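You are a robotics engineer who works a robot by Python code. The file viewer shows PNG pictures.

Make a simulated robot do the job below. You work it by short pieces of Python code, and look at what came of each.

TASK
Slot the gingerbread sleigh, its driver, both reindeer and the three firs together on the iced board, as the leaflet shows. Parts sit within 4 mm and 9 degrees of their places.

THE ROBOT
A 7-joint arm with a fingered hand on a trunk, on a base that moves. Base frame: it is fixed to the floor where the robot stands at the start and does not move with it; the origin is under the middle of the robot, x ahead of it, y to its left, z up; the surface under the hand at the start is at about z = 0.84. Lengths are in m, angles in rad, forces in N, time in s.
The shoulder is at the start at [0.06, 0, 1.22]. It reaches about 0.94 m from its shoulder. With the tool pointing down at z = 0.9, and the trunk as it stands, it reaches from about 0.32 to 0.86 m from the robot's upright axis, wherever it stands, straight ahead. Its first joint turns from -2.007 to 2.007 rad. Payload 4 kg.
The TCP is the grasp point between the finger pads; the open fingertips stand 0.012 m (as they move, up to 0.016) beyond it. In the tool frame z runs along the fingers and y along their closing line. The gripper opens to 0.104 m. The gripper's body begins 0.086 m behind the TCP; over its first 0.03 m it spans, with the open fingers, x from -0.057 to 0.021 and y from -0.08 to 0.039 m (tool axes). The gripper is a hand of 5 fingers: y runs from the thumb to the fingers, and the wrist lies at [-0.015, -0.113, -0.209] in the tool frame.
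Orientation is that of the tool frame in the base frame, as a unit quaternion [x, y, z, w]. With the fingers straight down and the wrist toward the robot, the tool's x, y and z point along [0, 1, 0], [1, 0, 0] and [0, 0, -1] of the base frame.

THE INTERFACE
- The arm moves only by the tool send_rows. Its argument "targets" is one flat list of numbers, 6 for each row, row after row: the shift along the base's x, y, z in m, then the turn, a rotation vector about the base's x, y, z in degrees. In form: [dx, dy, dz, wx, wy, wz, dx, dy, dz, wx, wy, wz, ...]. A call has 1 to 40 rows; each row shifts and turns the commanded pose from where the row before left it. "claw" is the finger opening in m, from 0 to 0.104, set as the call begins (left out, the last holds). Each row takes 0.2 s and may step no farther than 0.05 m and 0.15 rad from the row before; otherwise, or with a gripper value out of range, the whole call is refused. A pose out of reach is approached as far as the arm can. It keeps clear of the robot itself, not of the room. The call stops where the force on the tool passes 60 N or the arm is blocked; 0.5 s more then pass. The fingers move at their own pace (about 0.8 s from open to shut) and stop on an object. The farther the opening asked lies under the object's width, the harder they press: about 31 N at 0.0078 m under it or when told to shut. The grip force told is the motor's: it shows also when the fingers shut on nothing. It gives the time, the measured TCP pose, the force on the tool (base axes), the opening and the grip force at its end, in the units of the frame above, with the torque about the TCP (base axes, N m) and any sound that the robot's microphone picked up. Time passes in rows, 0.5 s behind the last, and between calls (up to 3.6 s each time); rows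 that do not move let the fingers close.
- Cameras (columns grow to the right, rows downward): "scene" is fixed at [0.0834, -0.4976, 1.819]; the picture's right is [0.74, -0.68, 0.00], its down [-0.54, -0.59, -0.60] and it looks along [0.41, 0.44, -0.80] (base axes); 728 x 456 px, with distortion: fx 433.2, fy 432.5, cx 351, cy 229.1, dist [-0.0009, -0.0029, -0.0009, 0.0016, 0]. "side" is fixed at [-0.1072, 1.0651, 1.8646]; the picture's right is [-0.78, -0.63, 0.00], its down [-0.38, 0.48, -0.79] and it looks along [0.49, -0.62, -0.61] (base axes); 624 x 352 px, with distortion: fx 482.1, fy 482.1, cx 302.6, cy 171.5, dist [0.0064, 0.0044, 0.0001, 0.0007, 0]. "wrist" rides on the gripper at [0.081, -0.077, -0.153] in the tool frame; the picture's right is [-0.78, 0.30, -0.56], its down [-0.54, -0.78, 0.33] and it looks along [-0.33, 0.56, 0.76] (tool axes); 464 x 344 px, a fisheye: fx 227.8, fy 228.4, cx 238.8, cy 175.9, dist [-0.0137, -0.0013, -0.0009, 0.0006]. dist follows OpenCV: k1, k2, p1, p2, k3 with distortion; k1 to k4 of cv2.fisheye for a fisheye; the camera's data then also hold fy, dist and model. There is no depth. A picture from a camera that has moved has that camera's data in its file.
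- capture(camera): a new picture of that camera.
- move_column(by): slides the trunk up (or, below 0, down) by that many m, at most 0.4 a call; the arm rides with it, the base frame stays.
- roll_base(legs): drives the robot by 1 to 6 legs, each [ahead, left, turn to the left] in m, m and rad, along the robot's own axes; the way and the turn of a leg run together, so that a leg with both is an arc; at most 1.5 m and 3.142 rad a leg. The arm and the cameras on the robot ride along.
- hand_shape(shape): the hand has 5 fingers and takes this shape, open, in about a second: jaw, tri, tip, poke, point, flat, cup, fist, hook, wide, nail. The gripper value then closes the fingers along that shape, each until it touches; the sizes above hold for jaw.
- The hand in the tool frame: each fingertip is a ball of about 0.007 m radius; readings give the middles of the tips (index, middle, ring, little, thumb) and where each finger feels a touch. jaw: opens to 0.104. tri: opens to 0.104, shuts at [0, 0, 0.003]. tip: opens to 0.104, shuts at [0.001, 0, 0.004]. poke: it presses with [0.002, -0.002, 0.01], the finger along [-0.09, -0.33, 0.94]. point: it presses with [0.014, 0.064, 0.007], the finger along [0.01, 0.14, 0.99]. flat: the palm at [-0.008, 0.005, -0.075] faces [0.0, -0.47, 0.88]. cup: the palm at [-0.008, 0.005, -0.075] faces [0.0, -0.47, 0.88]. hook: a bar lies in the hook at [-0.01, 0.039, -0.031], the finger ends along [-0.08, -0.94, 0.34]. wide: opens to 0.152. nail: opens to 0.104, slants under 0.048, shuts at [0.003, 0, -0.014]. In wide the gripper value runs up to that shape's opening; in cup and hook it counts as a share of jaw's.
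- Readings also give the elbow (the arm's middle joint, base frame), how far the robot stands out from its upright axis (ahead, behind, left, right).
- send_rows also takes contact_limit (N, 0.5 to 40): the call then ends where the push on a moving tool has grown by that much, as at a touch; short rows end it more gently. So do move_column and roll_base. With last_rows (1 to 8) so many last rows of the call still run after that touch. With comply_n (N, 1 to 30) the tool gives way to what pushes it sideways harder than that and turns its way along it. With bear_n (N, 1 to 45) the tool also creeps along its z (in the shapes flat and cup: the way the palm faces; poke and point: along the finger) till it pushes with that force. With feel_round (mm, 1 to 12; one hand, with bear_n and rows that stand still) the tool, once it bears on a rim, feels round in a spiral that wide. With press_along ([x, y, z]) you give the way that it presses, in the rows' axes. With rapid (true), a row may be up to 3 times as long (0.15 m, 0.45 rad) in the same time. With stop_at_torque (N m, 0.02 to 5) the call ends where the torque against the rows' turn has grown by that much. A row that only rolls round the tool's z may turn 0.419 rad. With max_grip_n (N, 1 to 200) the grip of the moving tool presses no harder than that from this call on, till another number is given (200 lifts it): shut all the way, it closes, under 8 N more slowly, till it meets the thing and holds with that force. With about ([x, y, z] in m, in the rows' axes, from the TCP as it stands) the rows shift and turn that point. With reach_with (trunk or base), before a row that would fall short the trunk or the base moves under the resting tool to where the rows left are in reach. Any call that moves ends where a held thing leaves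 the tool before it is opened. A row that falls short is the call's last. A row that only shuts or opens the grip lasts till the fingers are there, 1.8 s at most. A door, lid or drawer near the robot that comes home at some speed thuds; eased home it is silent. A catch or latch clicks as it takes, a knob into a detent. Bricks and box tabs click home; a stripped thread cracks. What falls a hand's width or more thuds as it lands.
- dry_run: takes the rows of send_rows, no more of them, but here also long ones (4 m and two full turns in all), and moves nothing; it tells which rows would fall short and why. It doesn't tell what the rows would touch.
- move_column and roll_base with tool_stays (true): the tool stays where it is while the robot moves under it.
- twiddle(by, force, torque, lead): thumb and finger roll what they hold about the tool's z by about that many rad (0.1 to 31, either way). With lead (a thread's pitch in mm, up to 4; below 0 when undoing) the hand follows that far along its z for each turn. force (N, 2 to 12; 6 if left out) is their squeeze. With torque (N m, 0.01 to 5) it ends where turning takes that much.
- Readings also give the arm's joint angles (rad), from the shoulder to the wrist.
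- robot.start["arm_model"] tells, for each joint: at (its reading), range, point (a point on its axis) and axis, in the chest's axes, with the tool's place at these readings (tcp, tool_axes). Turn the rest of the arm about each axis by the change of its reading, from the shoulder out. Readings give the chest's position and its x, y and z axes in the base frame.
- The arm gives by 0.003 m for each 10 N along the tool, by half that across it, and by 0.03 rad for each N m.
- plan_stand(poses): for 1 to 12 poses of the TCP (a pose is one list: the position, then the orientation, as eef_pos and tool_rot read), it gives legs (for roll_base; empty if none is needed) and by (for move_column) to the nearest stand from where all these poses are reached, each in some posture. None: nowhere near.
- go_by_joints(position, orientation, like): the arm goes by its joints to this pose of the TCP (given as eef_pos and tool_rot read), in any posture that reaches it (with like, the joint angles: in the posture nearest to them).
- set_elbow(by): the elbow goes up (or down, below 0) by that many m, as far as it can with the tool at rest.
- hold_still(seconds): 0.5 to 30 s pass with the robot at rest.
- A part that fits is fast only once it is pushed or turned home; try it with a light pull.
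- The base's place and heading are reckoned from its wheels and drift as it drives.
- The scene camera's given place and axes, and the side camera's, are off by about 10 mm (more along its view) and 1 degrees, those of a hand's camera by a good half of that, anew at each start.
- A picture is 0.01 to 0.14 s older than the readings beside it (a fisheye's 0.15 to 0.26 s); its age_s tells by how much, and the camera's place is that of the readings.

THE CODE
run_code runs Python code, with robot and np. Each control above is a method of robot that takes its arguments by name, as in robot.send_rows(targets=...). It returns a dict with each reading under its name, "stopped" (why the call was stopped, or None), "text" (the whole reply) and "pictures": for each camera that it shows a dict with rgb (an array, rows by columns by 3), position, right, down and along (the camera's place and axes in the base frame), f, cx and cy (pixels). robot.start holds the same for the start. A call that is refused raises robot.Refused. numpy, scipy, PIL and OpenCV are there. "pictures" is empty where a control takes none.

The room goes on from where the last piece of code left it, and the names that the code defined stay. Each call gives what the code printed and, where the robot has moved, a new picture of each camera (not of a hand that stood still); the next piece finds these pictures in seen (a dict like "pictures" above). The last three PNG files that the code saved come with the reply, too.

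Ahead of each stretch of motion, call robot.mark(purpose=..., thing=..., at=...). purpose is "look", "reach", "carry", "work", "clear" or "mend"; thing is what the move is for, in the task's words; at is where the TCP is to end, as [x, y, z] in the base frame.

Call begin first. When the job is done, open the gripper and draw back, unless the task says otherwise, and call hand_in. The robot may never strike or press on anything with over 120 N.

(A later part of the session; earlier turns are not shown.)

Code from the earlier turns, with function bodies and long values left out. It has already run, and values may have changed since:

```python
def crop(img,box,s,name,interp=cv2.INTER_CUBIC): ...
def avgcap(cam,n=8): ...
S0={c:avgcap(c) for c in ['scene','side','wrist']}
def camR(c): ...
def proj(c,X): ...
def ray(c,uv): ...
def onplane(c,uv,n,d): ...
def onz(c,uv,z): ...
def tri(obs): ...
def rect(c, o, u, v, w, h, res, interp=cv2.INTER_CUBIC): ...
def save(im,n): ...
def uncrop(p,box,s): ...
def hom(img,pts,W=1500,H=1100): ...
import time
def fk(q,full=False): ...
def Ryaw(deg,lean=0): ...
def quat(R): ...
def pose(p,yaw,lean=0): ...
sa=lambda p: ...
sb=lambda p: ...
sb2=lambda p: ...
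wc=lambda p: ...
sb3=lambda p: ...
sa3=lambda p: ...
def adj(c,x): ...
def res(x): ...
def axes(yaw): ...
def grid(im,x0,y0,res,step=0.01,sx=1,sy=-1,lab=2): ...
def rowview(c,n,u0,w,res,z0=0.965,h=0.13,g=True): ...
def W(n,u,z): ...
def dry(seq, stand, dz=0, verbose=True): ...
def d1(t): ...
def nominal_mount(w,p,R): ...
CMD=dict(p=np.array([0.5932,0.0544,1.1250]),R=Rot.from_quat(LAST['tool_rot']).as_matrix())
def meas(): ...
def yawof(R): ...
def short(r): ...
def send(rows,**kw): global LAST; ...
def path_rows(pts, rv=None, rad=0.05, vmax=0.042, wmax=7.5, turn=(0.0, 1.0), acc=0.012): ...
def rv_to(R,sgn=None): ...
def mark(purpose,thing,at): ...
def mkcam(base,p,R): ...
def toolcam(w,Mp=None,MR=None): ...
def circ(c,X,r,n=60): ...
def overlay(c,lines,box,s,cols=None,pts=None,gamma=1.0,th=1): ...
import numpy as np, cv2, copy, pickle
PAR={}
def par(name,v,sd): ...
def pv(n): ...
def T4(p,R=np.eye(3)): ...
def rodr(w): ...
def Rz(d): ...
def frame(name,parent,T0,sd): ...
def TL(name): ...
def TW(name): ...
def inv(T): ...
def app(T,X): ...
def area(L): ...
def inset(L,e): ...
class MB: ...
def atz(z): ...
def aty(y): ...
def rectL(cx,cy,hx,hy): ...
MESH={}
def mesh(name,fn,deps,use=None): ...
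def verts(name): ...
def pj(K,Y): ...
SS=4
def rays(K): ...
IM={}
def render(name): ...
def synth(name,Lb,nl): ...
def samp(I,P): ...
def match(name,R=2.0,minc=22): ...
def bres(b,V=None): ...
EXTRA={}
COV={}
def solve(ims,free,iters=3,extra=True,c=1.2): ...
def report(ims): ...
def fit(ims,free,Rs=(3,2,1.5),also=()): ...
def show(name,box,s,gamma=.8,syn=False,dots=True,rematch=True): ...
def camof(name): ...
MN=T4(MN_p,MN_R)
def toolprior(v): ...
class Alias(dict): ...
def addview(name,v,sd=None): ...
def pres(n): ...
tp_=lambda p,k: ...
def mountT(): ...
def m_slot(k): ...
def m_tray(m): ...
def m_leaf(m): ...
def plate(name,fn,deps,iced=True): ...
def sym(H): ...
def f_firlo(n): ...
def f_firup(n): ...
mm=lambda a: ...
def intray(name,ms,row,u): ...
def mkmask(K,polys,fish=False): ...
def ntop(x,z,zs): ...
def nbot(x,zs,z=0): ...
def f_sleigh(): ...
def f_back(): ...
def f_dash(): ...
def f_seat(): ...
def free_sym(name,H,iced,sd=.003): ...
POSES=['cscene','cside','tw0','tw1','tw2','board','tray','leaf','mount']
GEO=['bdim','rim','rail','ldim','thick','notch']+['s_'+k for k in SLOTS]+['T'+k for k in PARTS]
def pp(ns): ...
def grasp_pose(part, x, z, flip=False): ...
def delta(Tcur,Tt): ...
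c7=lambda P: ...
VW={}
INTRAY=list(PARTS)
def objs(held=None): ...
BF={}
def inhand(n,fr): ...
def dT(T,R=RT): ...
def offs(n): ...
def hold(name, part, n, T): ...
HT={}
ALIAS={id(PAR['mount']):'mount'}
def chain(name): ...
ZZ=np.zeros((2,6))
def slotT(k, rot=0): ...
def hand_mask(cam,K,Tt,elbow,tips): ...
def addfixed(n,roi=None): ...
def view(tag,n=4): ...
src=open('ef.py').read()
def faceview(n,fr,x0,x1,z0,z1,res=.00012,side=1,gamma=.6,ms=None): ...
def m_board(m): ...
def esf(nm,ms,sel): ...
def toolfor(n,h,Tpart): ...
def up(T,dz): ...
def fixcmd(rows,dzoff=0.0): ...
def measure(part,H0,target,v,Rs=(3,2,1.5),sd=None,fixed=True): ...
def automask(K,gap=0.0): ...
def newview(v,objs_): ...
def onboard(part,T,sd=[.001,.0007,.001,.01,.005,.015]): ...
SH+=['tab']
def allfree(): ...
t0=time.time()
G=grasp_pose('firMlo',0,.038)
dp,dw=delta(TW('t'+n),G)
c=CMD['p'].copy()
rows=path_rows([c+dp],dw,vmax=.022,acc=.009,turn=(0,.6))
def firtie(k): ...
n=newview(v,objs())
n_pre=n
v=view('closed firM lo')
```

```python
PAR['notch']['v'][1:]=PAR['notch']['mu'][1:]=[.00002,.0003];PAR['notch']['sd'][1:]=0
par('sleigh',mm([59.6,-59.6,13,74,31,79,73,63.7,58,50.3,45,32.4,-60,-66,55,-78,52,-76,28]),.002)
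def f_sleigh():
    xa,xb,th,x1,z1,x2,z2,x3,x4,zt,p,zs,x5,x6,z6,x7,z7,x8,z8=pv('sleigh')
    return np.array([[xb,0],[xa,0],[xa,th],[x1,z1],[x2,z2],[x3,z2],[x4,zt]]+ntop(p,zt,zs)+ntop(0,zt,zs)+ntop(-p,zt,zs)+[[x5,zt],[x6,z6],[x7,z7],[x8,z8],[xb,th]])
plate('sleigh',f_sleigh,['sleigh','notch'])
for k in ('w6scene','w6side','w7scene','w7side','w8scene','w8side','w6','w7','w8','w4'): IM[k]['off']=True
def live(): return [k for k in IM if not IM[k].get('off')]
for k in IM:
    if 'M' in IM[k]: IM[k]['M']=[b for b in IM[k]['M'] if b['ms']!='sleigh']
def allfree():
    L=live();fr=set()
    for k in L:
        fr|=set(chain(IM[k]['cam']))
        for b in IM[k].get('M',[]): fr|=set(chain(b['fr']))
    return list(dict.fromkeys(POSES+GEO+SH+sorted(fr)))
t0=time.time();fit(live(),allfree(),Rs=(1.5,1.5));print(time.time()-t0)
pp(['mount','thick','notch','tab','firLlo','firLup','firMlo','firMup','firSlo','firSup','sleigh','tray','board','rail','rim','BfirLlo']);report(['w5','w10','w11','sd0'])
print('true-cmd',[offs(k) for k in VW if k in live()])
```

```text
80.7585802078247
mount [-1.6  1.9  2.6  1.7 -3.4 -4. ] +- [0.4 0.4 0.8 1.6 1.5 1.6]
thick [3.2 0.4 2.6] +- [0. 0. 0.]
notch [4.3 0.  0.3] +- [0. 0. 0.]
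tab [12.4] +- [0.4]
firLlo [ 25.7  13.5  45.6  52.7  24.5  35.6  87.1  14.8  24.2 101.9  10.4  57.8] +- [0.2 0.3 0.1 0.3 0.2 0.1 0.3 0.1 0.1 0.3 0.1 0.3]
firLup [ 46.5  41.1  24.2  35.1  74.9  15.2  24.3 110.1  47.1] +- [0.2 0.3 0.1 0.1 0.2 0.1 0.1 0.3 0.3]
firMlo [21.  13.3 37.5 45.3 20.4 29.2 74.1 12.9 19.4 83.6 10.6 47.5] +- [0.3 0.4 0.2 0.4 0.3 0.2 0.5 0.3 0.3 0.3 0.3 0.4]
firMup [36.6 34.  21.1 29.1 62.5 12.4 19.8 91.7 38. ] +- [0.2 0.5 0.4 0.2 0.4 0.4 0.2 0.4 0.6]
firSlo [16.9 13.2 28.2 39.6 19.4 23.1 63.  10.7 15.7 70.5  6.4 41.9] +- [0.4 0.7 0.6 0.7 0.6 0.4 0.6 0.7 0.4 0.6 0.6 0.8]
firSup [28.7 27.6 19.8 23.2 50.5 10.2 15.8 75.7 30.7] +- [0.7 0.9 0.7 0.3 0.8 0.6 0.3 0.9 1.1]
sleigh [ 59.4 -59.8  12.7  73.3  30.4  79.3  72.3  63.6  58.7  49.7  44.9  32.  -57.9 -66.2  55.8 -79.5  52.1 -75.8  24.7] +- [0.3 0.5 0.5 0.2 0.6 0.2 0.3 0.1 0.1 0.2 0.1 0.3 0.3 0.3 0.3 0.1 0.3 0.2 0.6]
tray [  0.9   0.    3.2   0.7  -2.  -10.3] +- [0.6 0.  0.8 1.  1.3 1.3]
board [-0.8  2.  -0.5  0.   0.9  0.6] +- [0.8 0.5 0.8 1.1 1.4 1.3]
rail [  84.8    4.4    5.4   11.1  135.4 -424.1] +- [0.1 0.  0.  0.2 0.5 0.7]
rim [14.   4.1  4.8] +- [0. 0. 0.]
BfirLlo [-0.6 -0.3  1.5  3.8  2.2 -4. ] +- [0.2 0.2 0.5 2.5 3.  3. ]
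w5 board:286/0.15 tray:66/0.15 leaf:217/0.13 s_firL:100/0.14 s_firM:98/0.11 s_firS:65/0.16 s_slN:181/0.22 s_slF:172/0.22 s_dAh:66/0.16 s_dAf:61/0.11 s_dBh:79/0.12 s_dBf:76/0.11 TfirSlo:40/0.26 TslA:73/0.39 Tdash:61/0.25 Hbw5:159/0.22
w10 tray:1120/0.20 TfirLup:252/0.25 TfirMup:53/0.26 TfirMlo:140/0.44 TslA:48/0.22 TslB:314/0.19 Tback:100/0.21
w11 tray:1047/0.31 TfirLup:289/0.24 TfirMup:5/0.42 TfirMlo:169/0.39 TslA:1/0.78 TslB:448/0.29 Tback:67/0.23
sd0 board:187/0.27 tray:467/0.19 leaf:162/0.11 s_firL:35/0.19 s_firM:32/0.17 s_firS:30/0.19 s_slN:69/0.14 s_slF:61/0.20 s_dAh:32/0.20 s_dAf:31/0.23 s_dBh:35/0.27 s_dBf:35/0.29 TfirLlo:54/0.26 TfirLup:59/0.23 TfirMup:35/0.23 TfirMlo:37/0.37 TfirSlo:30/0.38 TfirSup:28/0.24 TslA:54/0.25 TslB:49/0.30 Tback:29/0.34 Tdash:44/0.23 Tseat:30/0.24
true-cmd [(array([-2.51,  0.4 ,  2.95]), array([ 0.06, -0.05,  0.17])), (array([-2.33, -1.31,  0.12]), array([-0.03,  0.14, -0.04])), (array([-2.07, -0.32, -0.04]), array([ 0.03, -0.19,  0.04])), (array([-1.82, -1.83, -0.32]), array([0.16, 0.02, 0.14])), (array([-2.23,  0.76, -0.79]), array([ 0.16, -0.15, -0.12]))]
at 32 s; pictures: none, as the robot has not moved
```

```python
par('intr',np.zeros(5),[.005,.005,.005,.005,.002])
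def pj(K,Y):
    d=K['dist']
    if K['model']=='fisheye':
        q=PAR['intr']['v'];r=np.hypot(Y[:,0],Y[:,1])+1e-12;th=np.arctan2(r,Y[:,2]);t2=th*th
        k=th*(1+t2*(d[0]+q[3]+t2*(d[1]+t2*(d[2]+t2*d[3]))))/r*(1+q[0]);x=Y[:,0]*k+q[1];y=Y[:,1]*k*(1+q[4])+q[2]
    else:
        a=Y[:,0]/Y[:,2];b=Y[:,1]/Y[:,2];r2=a*a+b*b;k=1+d[0]*r2+d[1]*r2**2+d[4]*r2**3
        x=a*k+2*d[2]*a*b+d[3]*(r2+2*a*a);y=b*k+d[2]*(r2+2*b*b)+2*d[3]*a*b
    return np.stack([K['f']*x+K['cx'],K['fy']*y+K['cy']],1)
ss=src[src.index('def solve('):src.index('def report(')].replace("chain(b['fr'])+sh,True","chain(b['fr'])+sh+(['intr'] if IM[nm]['K']['model']=='fisheye' else []),True");exec(ss)
EXTRA['tips']=(EXTRA['tips'][0],['mount','intr'])
def cost(): return sum(np.sum(np.log1p((bres(b)/1.2)**2)) for k in live() for b in IM[k]['M'])
c0=cost();BK=copy.deepcopy({k:PAR[k]['v'] for k in PAR})
solve(live(),allfree()+['intr'],iters=4);print(c0,cost())
pp(['intr','mount','tw10','tw11','tray','rail','thick']);report(['w5','w10','w11'])
print('true-cmd',[offs(k) for k in VW if k in live()])
for k in ('w10','w11'):
    v_=VW[k];print((v_['p']-v_['cmd'][:3,3]).round(4),((T4(v_['wrist']['position'],camR(v_['wrist']))@inv(MN))[:3,3]-v_['cmd'][:3,3]).round(4))
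def resmap(nm,s=3,k=30):
    o=cv2.resize(IM[nm]['K']['rgb'],None,fx=s,fy=s)//2
    for b in IM[nm]['M']:
        r=bres(b)*b['sg']
        for x,nn,e in list(zip(b['x'],b['n'],r))[::2]: cv2.line(o,tuple(((x+.5)*s*16).astype(int).tolist()),tuple((((x+.5)*s-nn*e*k)*16).astype(int).tolist()),(255,255,0),1,cv2.LINE_AA,4)
    return o
save(resmap('w11'),'a.png');save(resmap('w5'),'b.png')
```

```text
4438.427170146282 4415.546169324793
intr [ 1.8 -0.3  1.  -0.9 -1.5] +- [0.9 0.9 0.6 0.4 0.3]
mount [-1.7  1.9  2.5  0.8 -3.2 -4.4] +- [0.4 0.4 0.8 1.7 1.7 1.6]
tw10 [-0.8 -0.4 -0.1 -0.1 -2.   0.5] +- [0.4 0.5 0.4 1.2 1.2 1.1]
tw11 [ 1.  -0.   0.1 -0.6  1.1 -1.2] +- [0.4 0.5 0.5 1.2 1.2 1.1]
tray [  1.    0.    3.3   0.7  -1.6 -10.5] +- [0.6 0.  0.8 1.  1.3 1.3]
rail [  84.8    4.4    5.4   11.2  135.3 -423.9] +- [0.1 0.  0.  0.2 0.5 0.7]
thick [3.2 0.4 2.6] +- [0. 0. 0.]
w5 board:286/0.15 tray:66/0.15 leaf:217/0.14 s_firL:100/0.13 s_firM:98/0.11 s_firS:65/0.15 s_slN:181/0.22 s_slF:172/0.22 s_dAh:66/0.17 s_dAf:61/0.12 s_dBh:79/0.12 s_dBf:76/0.12 TfirSlo:40/0.26 TslA:73/0.39 Tdash:61/0.24 Hbw5:159/0.22
w10 tray:1120/0.20 TfirLup:252/0.26 TfirMup:53/0.27 TfirMlo:140/0.44 TslA:48/0.23 TslB:314/0.19 Tback:100/0.21
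w11 tray:1047/0.30 TfirLup:289/0.23 TfirMup:5/0.37 TfirMlo:169/0.39 TslA:1/0.68 TslB:448/0.30 Tback:67/0.22
true-cmd [(array([-2.43,  0.41,  2.88]), array([ 0.07, -0.04,  0.17])), (array([-2.31, -1.44,  0.16]), array([-0.04,  0.13, -0.05])), (array([-2.02, -0.52,  0.  ]), array([ 0.01, -0.2 ,  0.03])), (array([-1.85, -1.68, -0.34]), array([0.16, 0.01, 0.15])), (array([-2.22,  0.83, -0.79]), array([ 0.15, -0.15, -0.11]))]
[-0.0011 -0.0005 -0.0008] [-0.0016 -0.0017  0.0002]
[-0.002  -0.0002 -0.0012] [-0.003 -0.    -0.   ]
at 32 s; pictures: a.png, b.png
```

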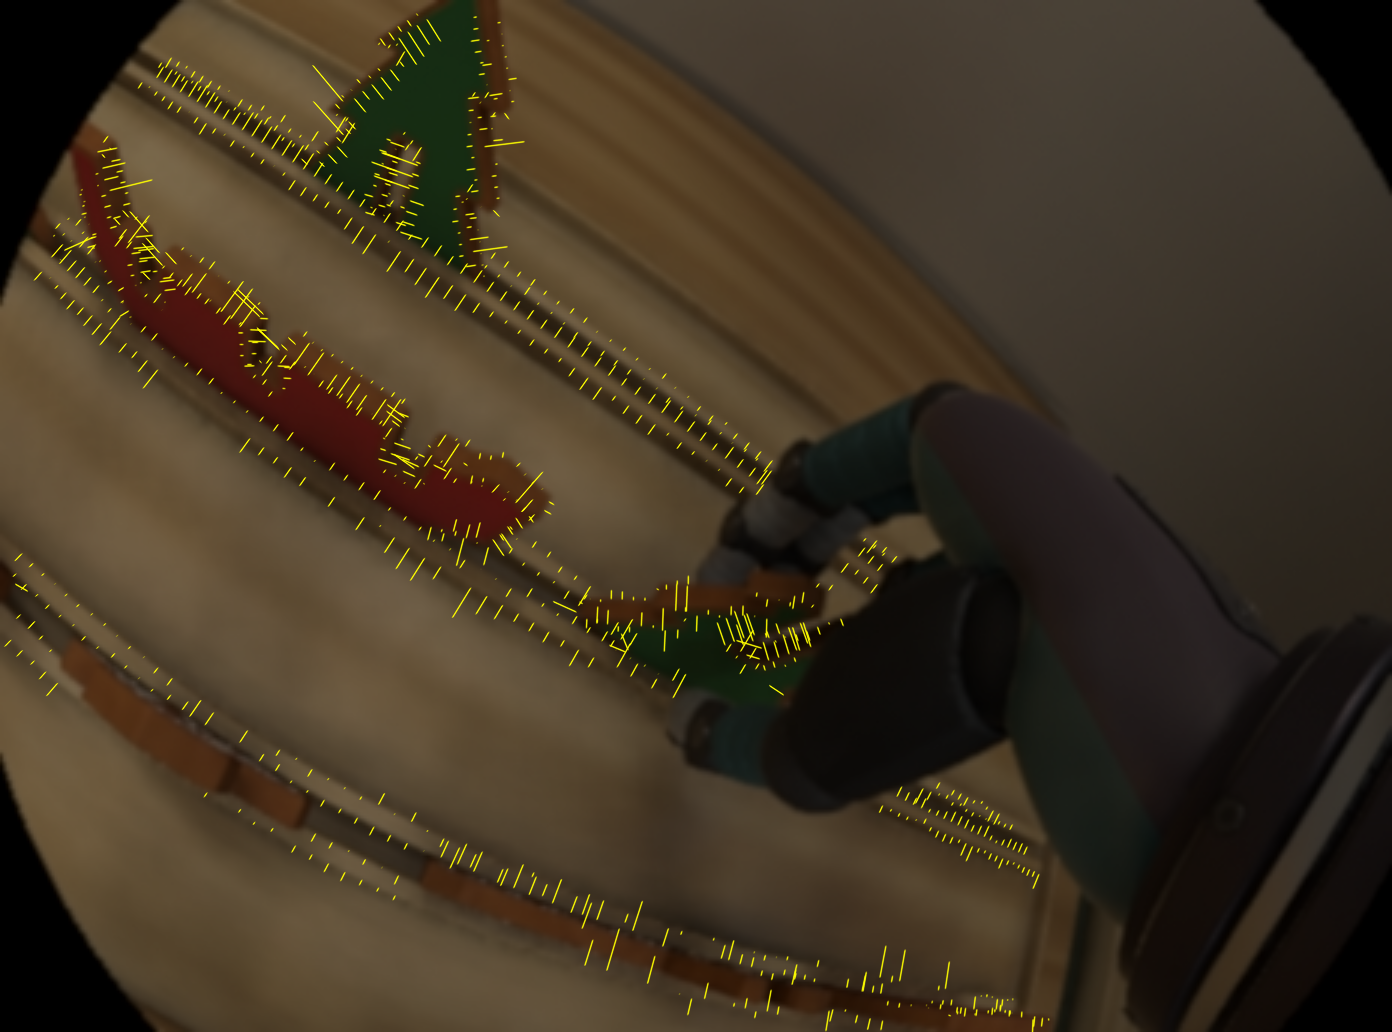

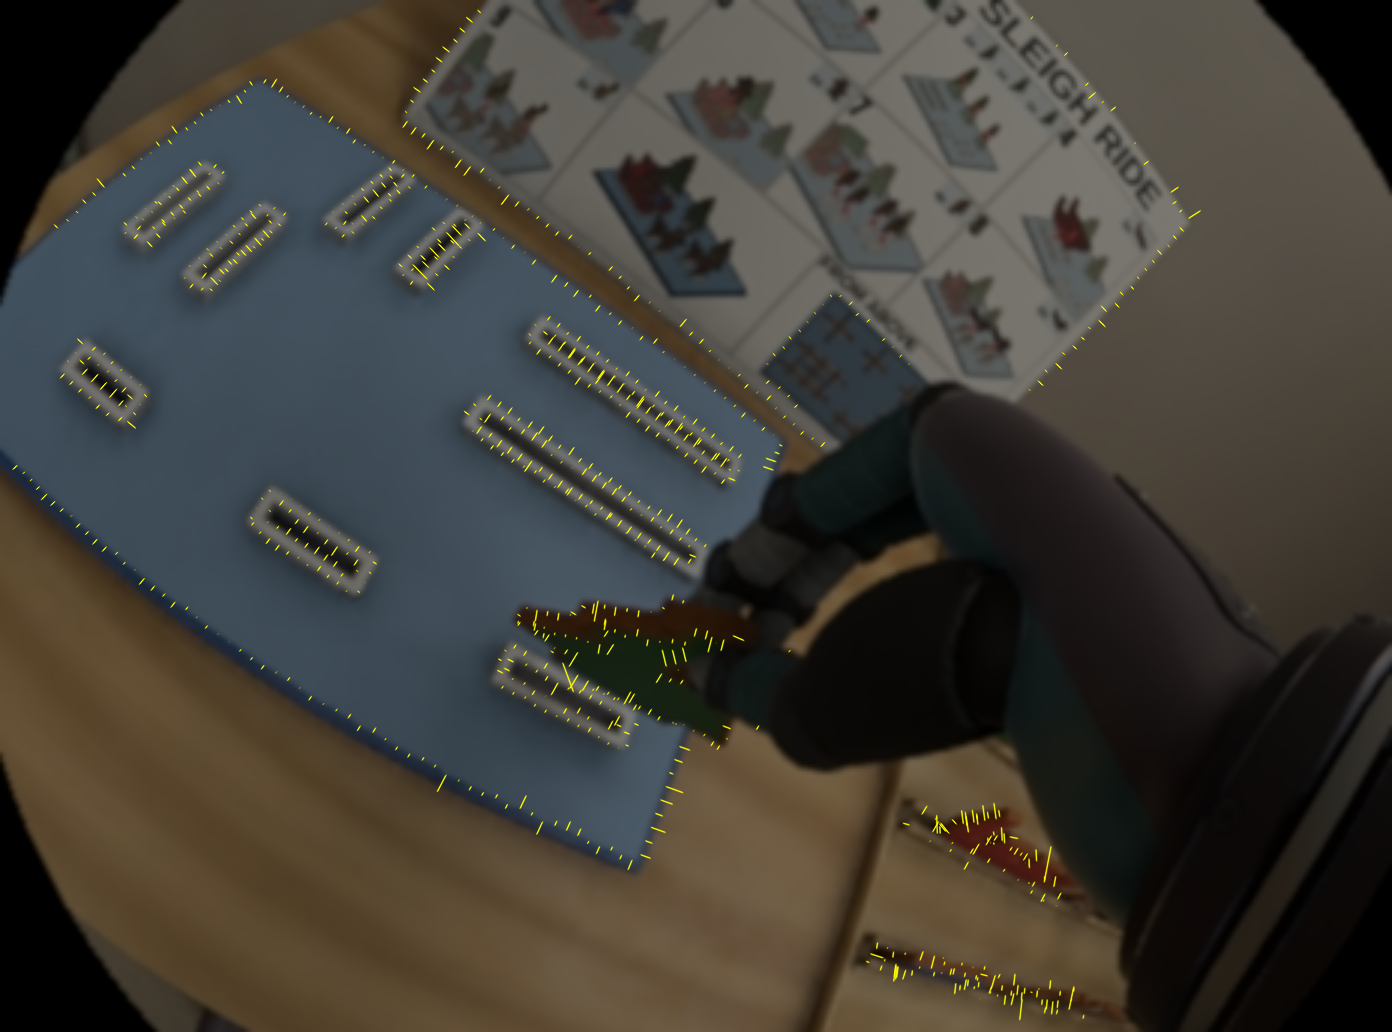

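```python
for k in BK: PAR[k]['v'][:]=BK[k]
par('fslot',[.0047],.001);SH.append('fslot')
def f_firlo(n):
    def f():
        tw,th,a0,z1,b1,a1,z2,b2,a2,z3,b3,zs=pv(n);g=pv('fslot')[0]
        return sym([[tw,0],[tw,th],[a0,th],[b1,z1],[a1,z1],[b2,z2],[a2,z2],[b3,z3],[g,z3],[g,zs]])
    return f
def f_firup(n):
    def f():
        a0,z1,b1,a1,z2,b2,a2,z3,zs=pv(n);g=pv('fslot')[0]
        return sym([[g,zs],[g,0],[a0,0],[b1,z1],[a1,z1],[b2,z2],[a2,z2],[0,z3]])
    return f
for k in 'LMS': plate(f'fir{k}lo',f_firlo(f'fir{k}lo'),[f'fir{k}lo','fslot']);plate(f'fir{k}up',f_firup(f'fir{k}up'),[f'fir{k}up','fslot'])
fit(live(),allfree(),Rs=(1.5,1.5));pp(['fslot','notch','thick','firLlo','firMlo','BfirLlo']);report(['w10','w11'])
INTRAY.remove('firMlo')
H0=inhand(n_pre,'TfirMlo');zb=H0[2,3]
H0=T4([H0[0,3],-.001,.0035])@T4([0,0,0],rodr([-0.095,0,0])@H0[:3,:3])@T4([0,0,-(zb-.0035)])
n,h,fx=measure('firMlo',H0,None,v,fixed=False,sd=[.001,.001,.0005,.04,.015,.015])
save(show(n,(160,170,290,270),10,gamma=.7),'a.png')
```

```text
fslot [4.6] +- [0.]
notch [4.3 0.  0.3] +- [0. 0. 0.]
thick [3.2 0.3 2.7] +- [0. 0. 0.]
firLlo [ 25.7  13.6  45.6  52.4  24.4  35.5  86.9  14.9  24.1 101.8  10.5  57.3] +- [0.2 0.3 0.1 0.3 0.2 0.1 0.3 0.1 0.1 0.3 0.1 0.3]
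firMlo [20.9 13.3 37.5 44.8 20.5 29.1 73.5 12.6 19.3 82.8 10.  47. ] +- [0.3 0.4 0.2 0.4 0.2 0.2 0.5 0.3 0.3 0.3 0.3 0.3]
BfirLlo [-0.7 -0.3  1.4  6.   3.6 -2.5] +- [0.2 0.2 0.5 2.5 2.9 3. ]
w10 tray:1133/0.22 TfirLup:243/0.28 TfirMup:53/0.24 TfirMlo:140/0.46 TslA:42/0.31 TslB:338/0.18 Tback:95/0.24
w11 tray:1078/0.29 TfirLup:289/0.21 TfirMup:5/0.37 TfirMlo:179/0.41 TslA:2/0.54 TslB:446/0.25 Tback:65/0.22
w12 [('tray', 1093, 0.28), ('firLup', 289, 0.22), ('firMup', 4, 0.92), ('sleigh', 3, 0.09), ('sleigh', 447, 0.29), ('back', 69, 0.24), ('firMlo', 105, 0.4)]
held (array([-2.18,  1.36, 40.52]), array([-4.23, -0.36, -1.36])) +- [0.3 0.4 0.5 3.7 4.8 9.4] true-cmd (array([-2.32,  0.84, -1.03]), array([ 0.13, -0.11, -0.15]))
tips in part [[11.1, -8.2, 35.0], [-7.2, -8.4, 35.5], [2.3, 8.1, 38.3]]
at 32 s; pictures: a.png
```

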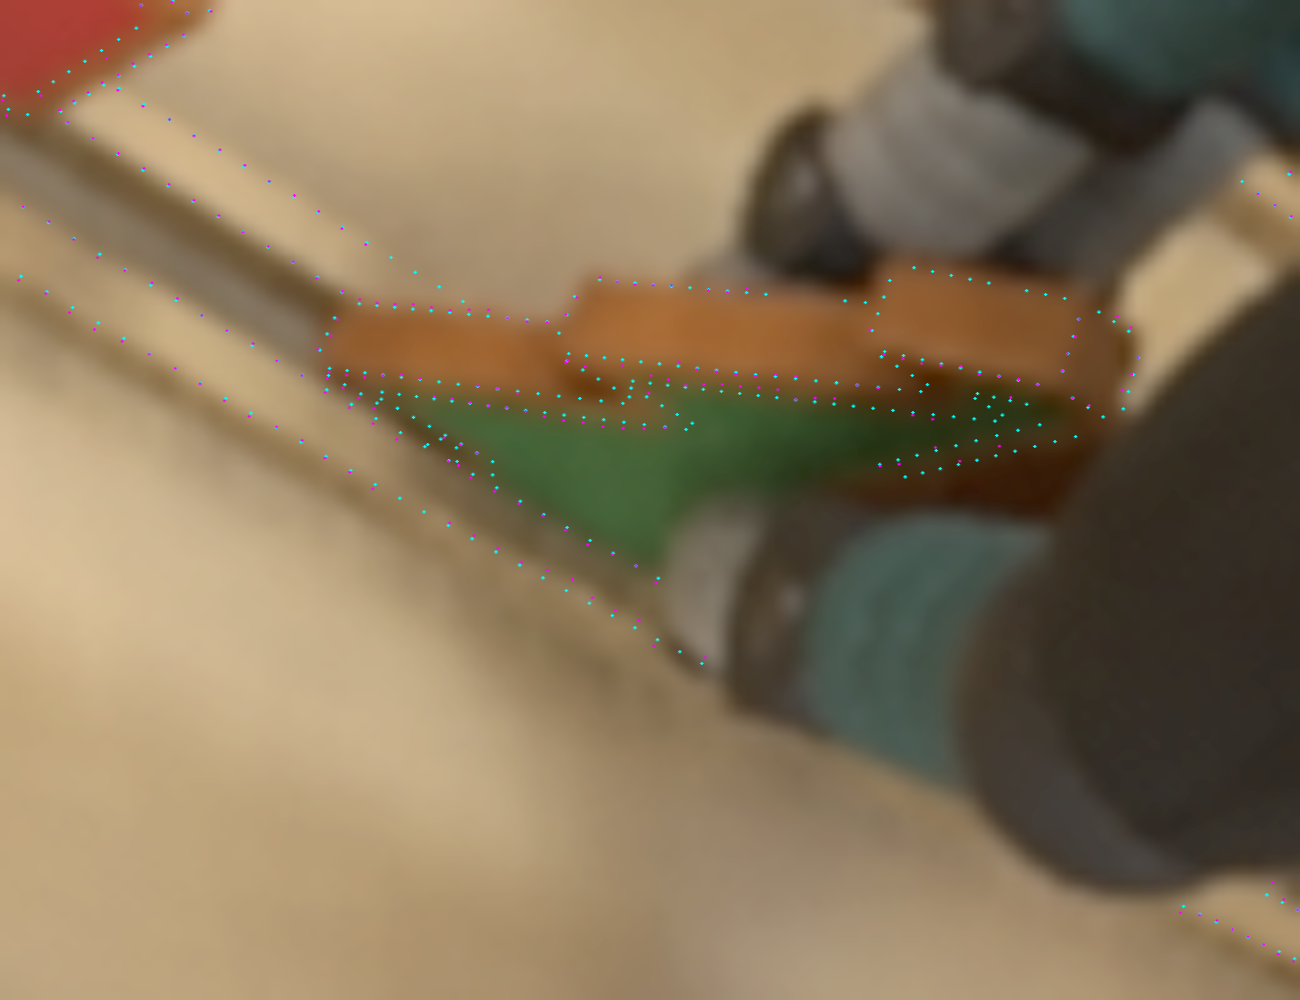

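```python
OFF=np.array([-.0018,-.0004,0])
def travel(goal,zc,sgn=None,via=(),rad=(.04,.05),turn=(.15,.85),claw=None,acc=.009,still=True,**kw):
    c=CMD['p'].copy();g=goal[:3,3]-OFF
    pts=[np.r_[c[:2],zc]]+[np.array(p) for p in via]+[np.r_[g[:2],zc],g];rr=[rad[0]]+[.12]*len(via)+[rad[1]]
    rows=path_rows(pts,rv_to(goal[:3,:3],sgn),rad=rr,acc=acc,turn=turn);print('rows',len(rows))
    if claw is not None: kw['claw']=claw
    rows=np.vstack([rows,ZZ]) if still else rows
    d=d1(robot.dry_run(targets=[float(x) for x in rows.ravel()])['text'])
    if not d.startswith('every row'): print(d);raise RuntimeError('reach')
    return send(rows,**kw)
Hh=inhand(n,h);goal=toolfor(n,h,up(slotT('firM'),.014+.006));print(goal[:3,3])
mark('carry','medium fir, lower half',goal[:3,3]-[0,0,.019])
travel(goal,1.025,rad=(.06,.05))
v=view('over firM')
n,h,fx=measure('firMlo',Hh,slotT('firM'),v,sd=[.001,.001,.0007,.04,.02,.02])
save(show(n,(160,170,290,270),10,gamma=.7),'a.png')
```

```text
[0.61813388 0.39106171 0.91200253]
rows 27
t 39.0 stop None p [0.6194 0.39   0.9136] meas-cmd mm [-0.5 -1.5  1.6] deg [ 0.15 -0.13 -0.01] F [0.7, 0.6, 0.1] T [0.02, -0.02, -0.02] gap 0.0 grip 7.5
    mean force: [-0.13, -0.28, 0.14]
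    fingertips: [[0.0088, 0.0065, 0.0057], [-0.0085, 0.0086, 0.0031], [-0.0249, -0.0044, -0.0643], [-0.0373, -0.0049, -0.0707], [0.0001, -0.0096, 0.0029]]
    touch: [[0.0089, 0.0028, 0.0046], [-0.0094, 0.0027, 0.004], -, -, [0.0006, -0.0044, 0.0024]]
    joint angles: [-1.243, 0.986, -0.59, 1.815, 0.457, 0.066, 0.506]
    joints allow a turn about the tool's z of: [2.793, -4.189]
w13 [('board', 275, 0.41), ('tray', 4, 0.68), ('s_firL', 30, 0.76), ('s_firM', 25, 0.42), ('s_firS', 91, 0.25), ('s_slN', 3, 0.52), ('s_slF', 17, 0.3), ('s_dAh', 26, 0.3), ('s_dAf', 25, 0.27), ('s_dBh', 68, 1.0), ('s_dBf', 67, 1.35), ('dash', 10, 0.33), ('firLlo', 68, 0.42), ('firMlo', 92, 0.34)]
w13scene [('firMlo', 16, 0.35)]
w13side [('firMlo', 21, 0.3)]
held (array([-1.8 , -1.25, 40.82]), array([ 0.32,  0.33, -2.57])) +- [0.3 0.2 0.5 3.3 6.  6.3] true-cmd (array([-1.46, -2.09,  0.38]), array([ 0.11, -0.16,  0.26]))
tips in part [[10.5, -8.0, 35.1], [-6.9, -9.3, 37.8], [2.5, 8.5, 37.9]]
part in target (array([-1.13,  2.02, 20.27]), array([ 4.39, -0.9 ,  1.46]))
at 39 s; pictures: scene, wrist, side, a.png
```

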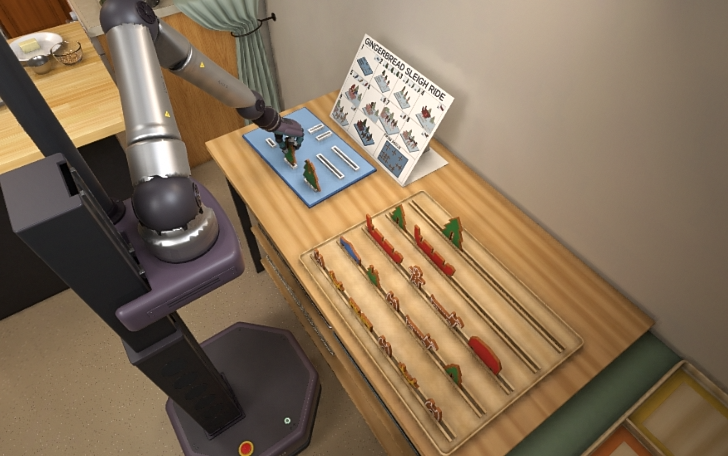

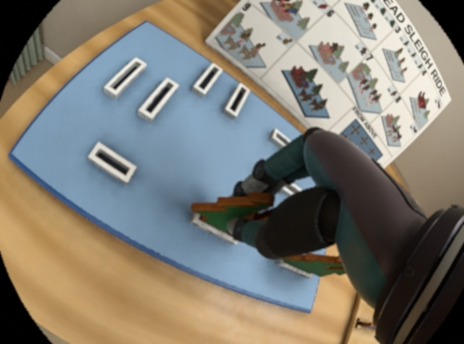

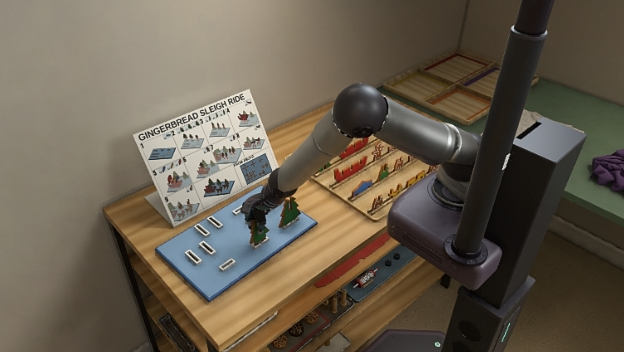

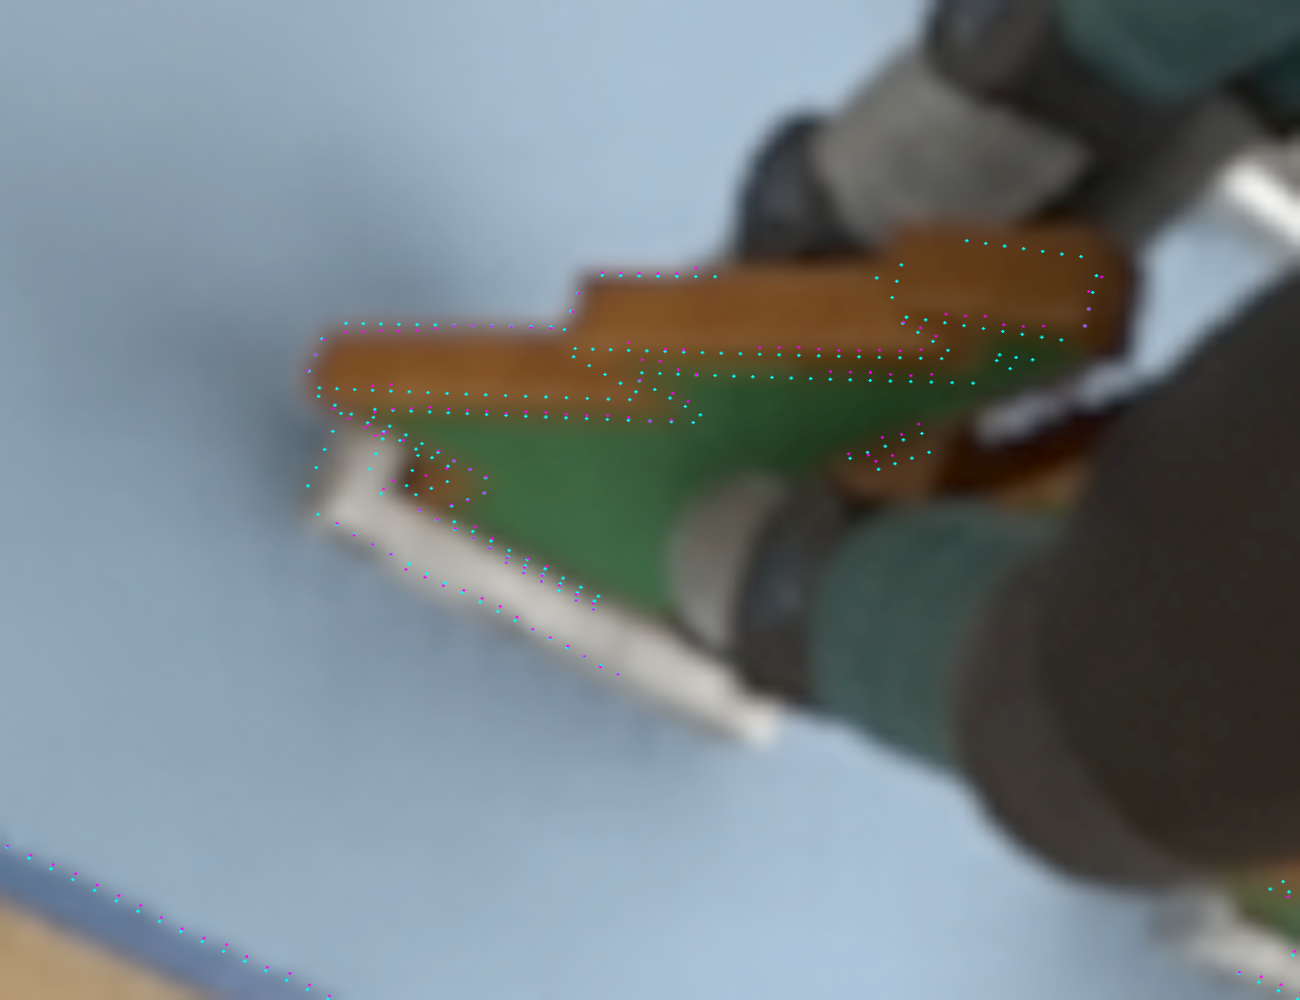

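```python
report([n]+fx)
save(show(n,(0,0,464,344),3),'a.png');save(resmap(n),'b.png')
d1_=VW[n]['side']['rgb'].astype(float);d0=S0['side']['rgb'].astype(float)
save(np.clip(128+2*(d1_*d0[250:300,100:140].mean()/d1_[250:300,100:140].mean()-d0),0,255).astype(np.uint8)[170:310,140:330].repeat(6,0).repeat(6,1),'c.png')
```

```text
w13 board:279/0.45 tray:2/0.23 leaf:169/0.44 s_firL:29/0.82 s_firM:24/0.19 s_firS:88/0.24 s_slN:3/0.59 s_slF:17/0.31 s_dAh:41/1.44 s_dAf:21/0.28 s_dBh:49/0.40 s_dBf:26/0.45 Tdash:9/0.47 BfirLlo:63/0.47 Hh4w13:118/0.56
w13scene board:139/0.13 tray:1458/0.15 leaf:200/0.15 s_firL:13/0.17 s_firM:12/0.23 s_firS:14/0.16 s_slN:66/0.10 s_slF:66/0.11 s_dAh:30/0.08 s_dAf:26/0.10 TfirLup:91/0.21 TfirMup:58/0.23 TfirSlo:32/0.29 TfirSup:53/0.26 TslA:93/0.15 TslB:105/0.14 Tback:85/0.16 Tdash:50/0.13 Tseat:60/0.34 BfirLlo:71/0.33 Hh4w13:16/0.35
w13side board:149/0.24 tray:123/0.15 leaf:160/0.13 s_firL:18/0.19 s_firM:15/0.20 s_firS:30/0.14 s_dAh:32/0.09 s_dAf:32/0.12 s_dBh:36/0.15 s_dBf:32/0.12 TfirSlo:26/0.22 TslA:47/0.19 Tdash:43/0.15 BfirLlo:37/0.26 Hh4w13:21/0.30
at 39 s; pictures: a.png, b.png, c.png
```

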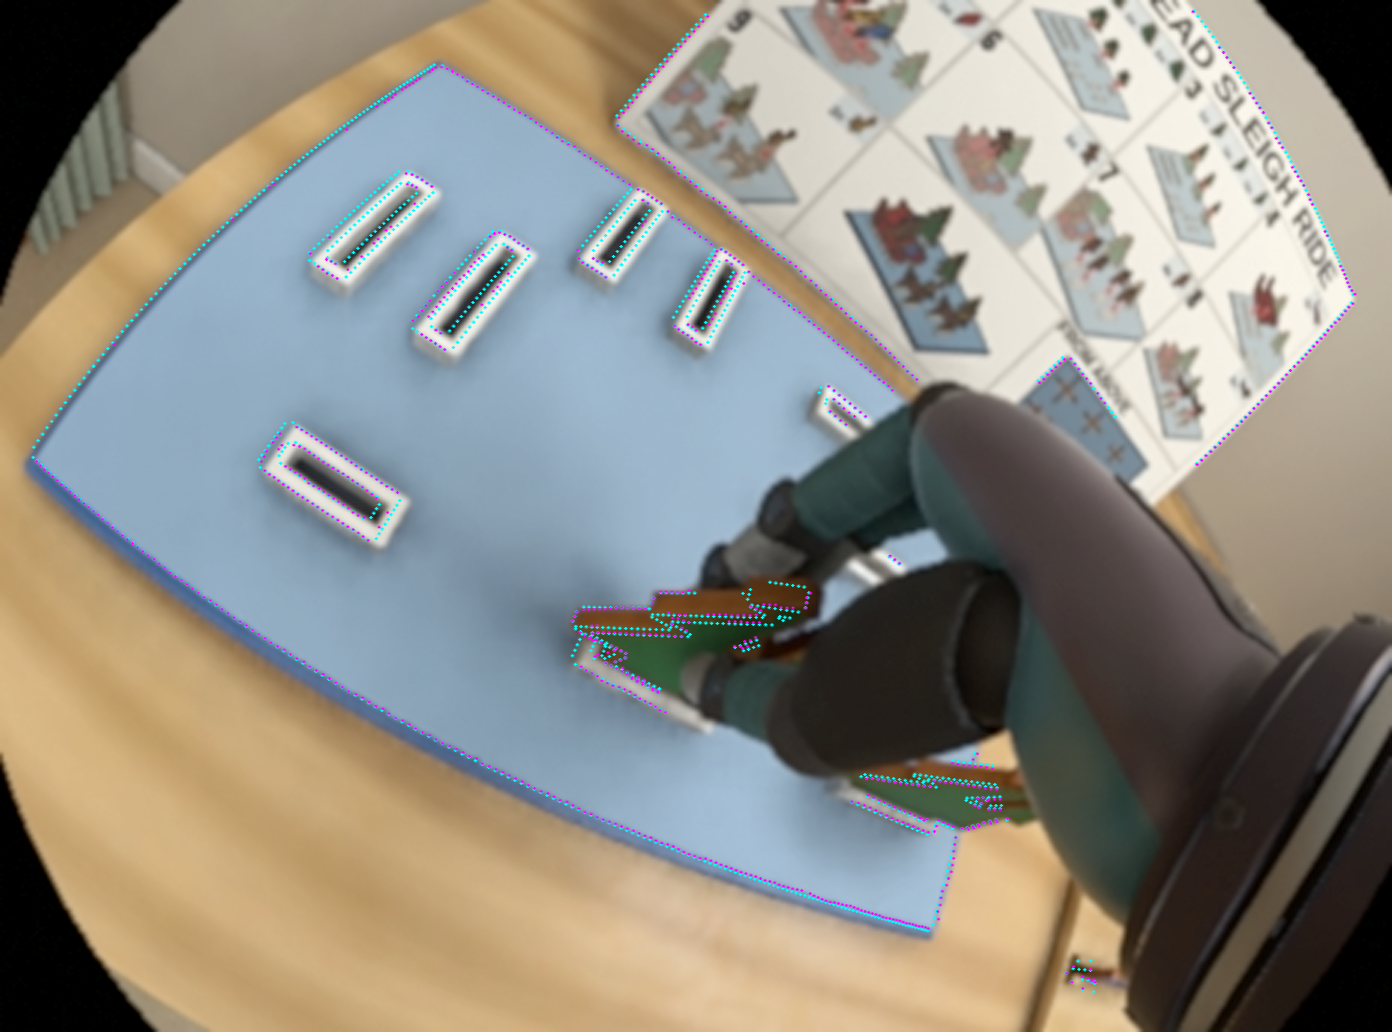

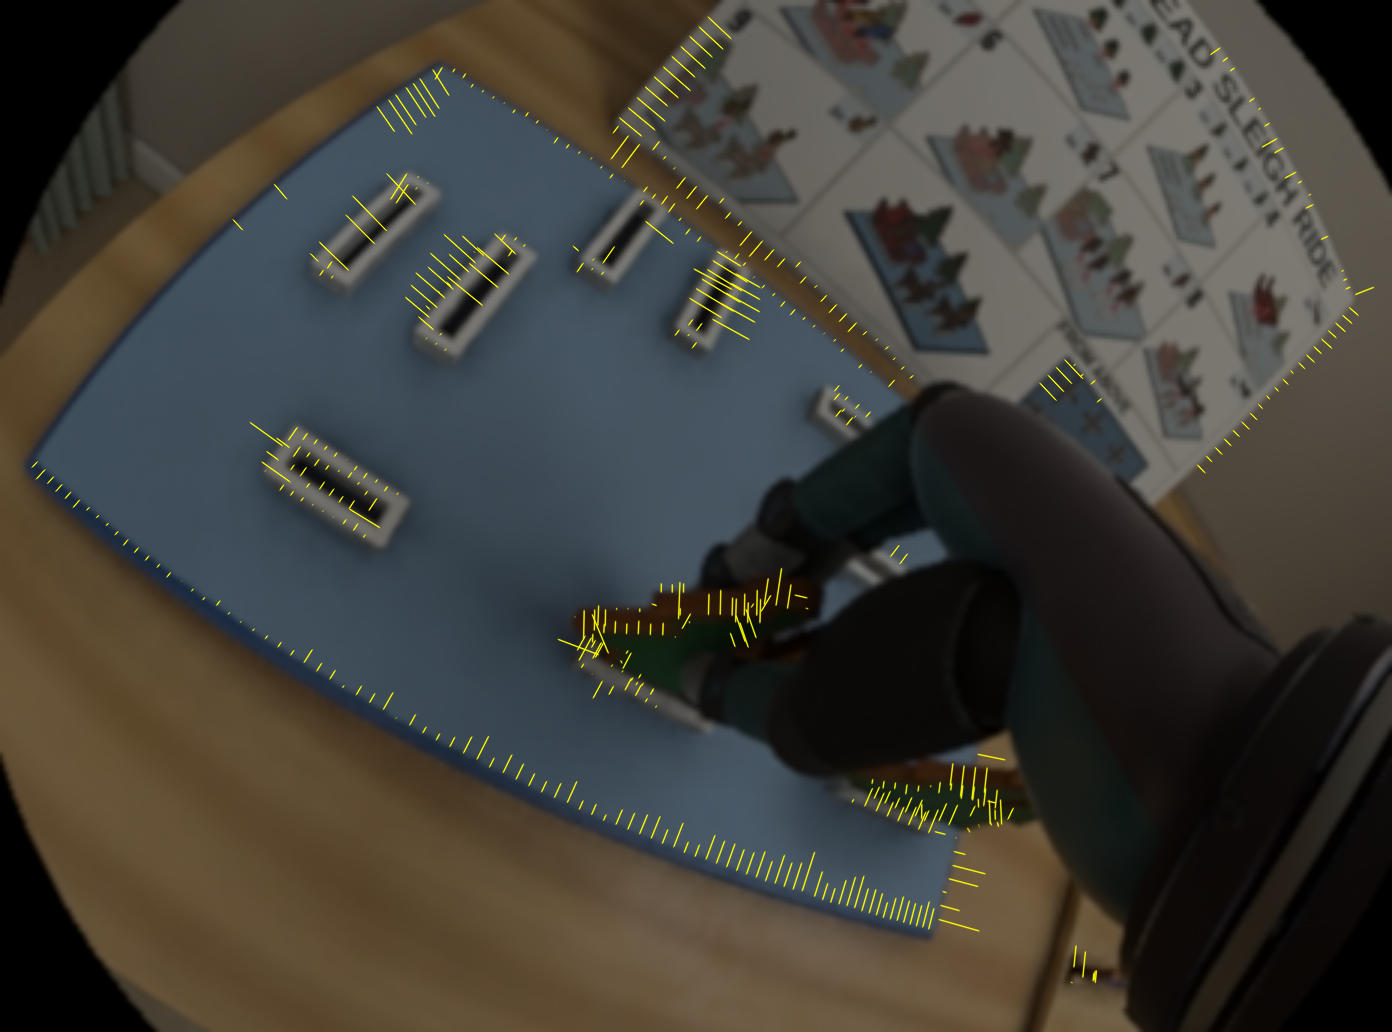

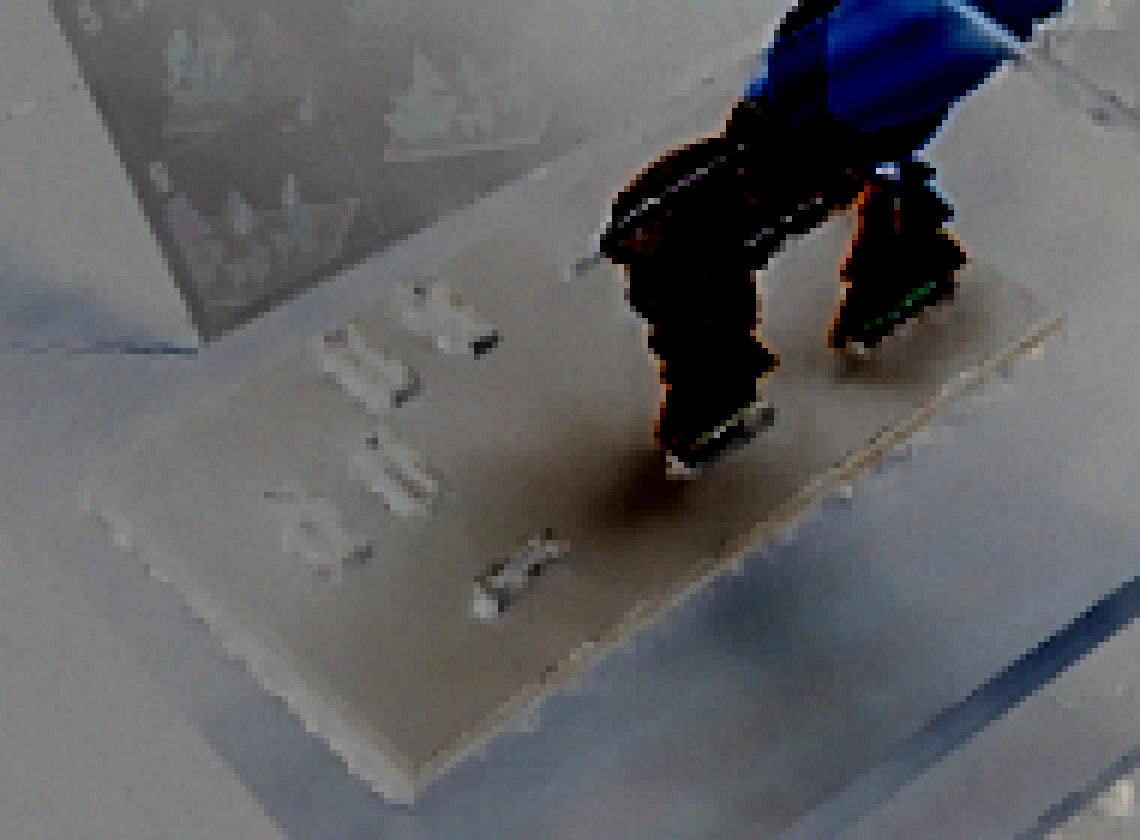

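```python
ICE=dict(fir=(48,90,40),sle=(150,35,30),bac=(150,35,30),das=(50,70,110),sea=(175,130,30),ant=(175,130,30))
def canon(ms,V0):
    F=MESH[ms]['F'];C=np.zeros((len(F),3),np.float32)
    if ms.startswith('s_'): C[:]=(105,105,105);C[0]=(220,218,210);C[6:]=(60,60,60)
    elif ms=='board': C[0]=(135,165,195);C[1]=(60,85,130)
    elif ms=='leaf': C[0]=(220,215,200);C[1]=(90,110,125)
    elif ms=='tray':
        C[:]=(125,95,55)
        for k,f in enumerate(F):
            z=V0[f[0],2]
            if z.min()>2e-3: C[k]=(205,170,115)
            elif z.max()<1e-3: C[k]=(95,80,60)
    else:
        C[:]=(135,72,32)
        if ms[:3] in ICE: C[-2:]=ICE[ms[:3]]
    return C
def coarse(name,which,free,Rm=6):
    # whole-object shifts by correlation with a plainly coloured model
    im=IM[name];K=im['K'];Lb,Z,info,nl=render(name);C=np.zeros((nl,3),np.float32);C[0]=(185,145,90)
    for (ms,fr,fit_),(b,V) in zip(im['objs'],info): c=canon(ms,verts(ms));C[b:b+len(c)]=c
    H,W_=im['mask'].shape;S=cv2.GaussianBlur(cv2.resize(C[Lb],(W_,H),interpolation=cv2.INTER_AREA),(0,0),im['blur']);I=K['rgb'].astype(np.float32)
    hp=lambda A:A-cv2.GaussianBlur(A,(0,0),4);S,I=hp(S),hp(I);L1=Lb[SS//2::SS,SS//2::SS];mk=cv2.erode(im['mask'],np.ones((3,3)));out=[]
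    for (ms,fr,fit_),(b,V) in zip(im['objs'],info):
        if not fit_ or not which(ms,fr): continue
        m=cv2.dilate(((L1>=b)&(L1<b+len(MESH[ms]['F']))).astype(np.uint8),np.ones((3,3)))*mk;m[:Rm+1]=0;m[-Rm-1:]=0;m[:,:Rm+1]=0;m[:,-Rm-1:]=0
        y,x=np.nonzero(m)
        if len(y)<120: continue
        a=S[y,x].ravel();a=a/np.linalg.norm(a);sc=np.zeros((2*Rm+1,2*Rm+1))
        for i in range(-Rm,Rm+1):
            for j in range(-Rm,Rm+1): q=I[y+i,x+j].ravel();sc[i+Rm,j+Rm]=a@q/np.linalg.norm(q)
        i,j=np.unravel_index(sc.argmax(),sc.shape)
        if sc.max()<.5 or min(i,j)==0 or max(i,j)==2*Rm: continue
        g=np.array([sc[i,j+1]-sc[i,j-1],sc[i+1,j]-sc[i-1,j]])/2;hxy=(sc[i+1,j+1]+sc[i-1,j-1]-sc[i+1,j-1]-sc[i-1,j+1])/4
        Hs=-np.array([[sc[i,j+1]+sc[i,j-1]-2*sc[i,j],hxy],[hxy,sc[i+1,j]+sc[i-1,j]-2*sc[i,j]]]);w,U_=np.linalg.eigh(Hs)
        if w[0]<=0: continue
        sh=np.array([j-Rm,i-Rm])+np.clip(np.linalg.solve(Hs,g),-1,1);P_=pj(K,V);k=np.argmin(np.linalg.norm(P_-[x.mean(),y.mean()],axis=1))
        out.append(dict(im=name,ms=ms,fr=fr,i=np.array([k,k]),j=np.array([k,k]),f=np.zeros(2),n=U_.T,x=np.tile(P_[k]+sh,(2,1)),sg=.08/np.sqrt(w)))
    im['M']=out
    if out: solve([name],free,iters=4,c=3)
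    return out
def converge(ims,free,R=1.5,nmax=5,tol=6e-5,also=()):
    for i in range(nmax):
        o={k:pv(k).copy() for k in free};fit(ims,free,Rs=(R,),also=also)
        if max(np.abs((pv(k)-o[k])[:3]).max() for k in free)<tol: break
def locate(n):
    coarse(n,lambda ms,fr:ms not in('tray','board','leaf') and fr[0]!='H',['t'+n]);fit([n],['t'+n],Rs=(2,))
def summary(n,h,fx,target):
    for k in [n]+fx: print(k,' '.join('%s:%d/%.2f'%(b['ms'],len(b['f']),np.median(np.abs(bres(b)*b['sg']))*1.48) for b in IM[k]['M'] if b['fr']==h or k==n))
    if h:
        print('held',dT(inhand(n,h)),'+-',(COV[chain(h)[-1]]*1e3).round(1))
        print('tips in part',(app(inv(inhand(n,h)),VW[n]['tips'][[0,1,4]])*1e3).round(1).tolist())
        if target is not None: print('PART IN TARGET',dT(inv(target)@TW(h),np.eye(3)))
    print('true-cmd',offs(n))
PAR['t'+n]['v'][:]=0;locate(n);hp_=chain(h)[-1]
converge([n]+fx,['t'+n,hp_]);summary(n,h,fx,slotT('firM'))
save(show(n,(160,170,290,270),10,gamma=.7),'a.png');save(resmap(n),'b.png')
```

```text
w13 board:317/0.17 tray:1/0.15 leaf:163/0.22 s_firL:30/0.20 s_firM:23/0.20 s_firS:108/0.18 s_slN:4/0.37 s_slF:18/0.22 s_dAh:72/0.17 s_dAf:72/0.18 s_dBh:93/0.16 s_dBf:99/0.18 dash:9/0.33 firLlo:67/0.39 firMlo:130/0.31
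w13scene firMlo:15/0.38
w13side firMlo:21/0.30
held (array([-1.91, -0.94, 41.43]), array([ 1.1 ,  0.33, -3.66])) +- [0.2 0.2 0.5 2.5 4.8 5.1]
tips in part [[10.4, -7.4, 35.8], [-6.9, -8.4, 38.5], [2.8, 9.2, 38.3]]
PART IN TARGET (array([ 1.84,  2.24, 20.36]), array([ 5.25, -0.83,  2.37]))
true-cmd (array([-1.58,  1.09,  1.1 ]), array([-0.  , -0.06,  0.07]))
at 39 s; pictures: a.png, b.png
```

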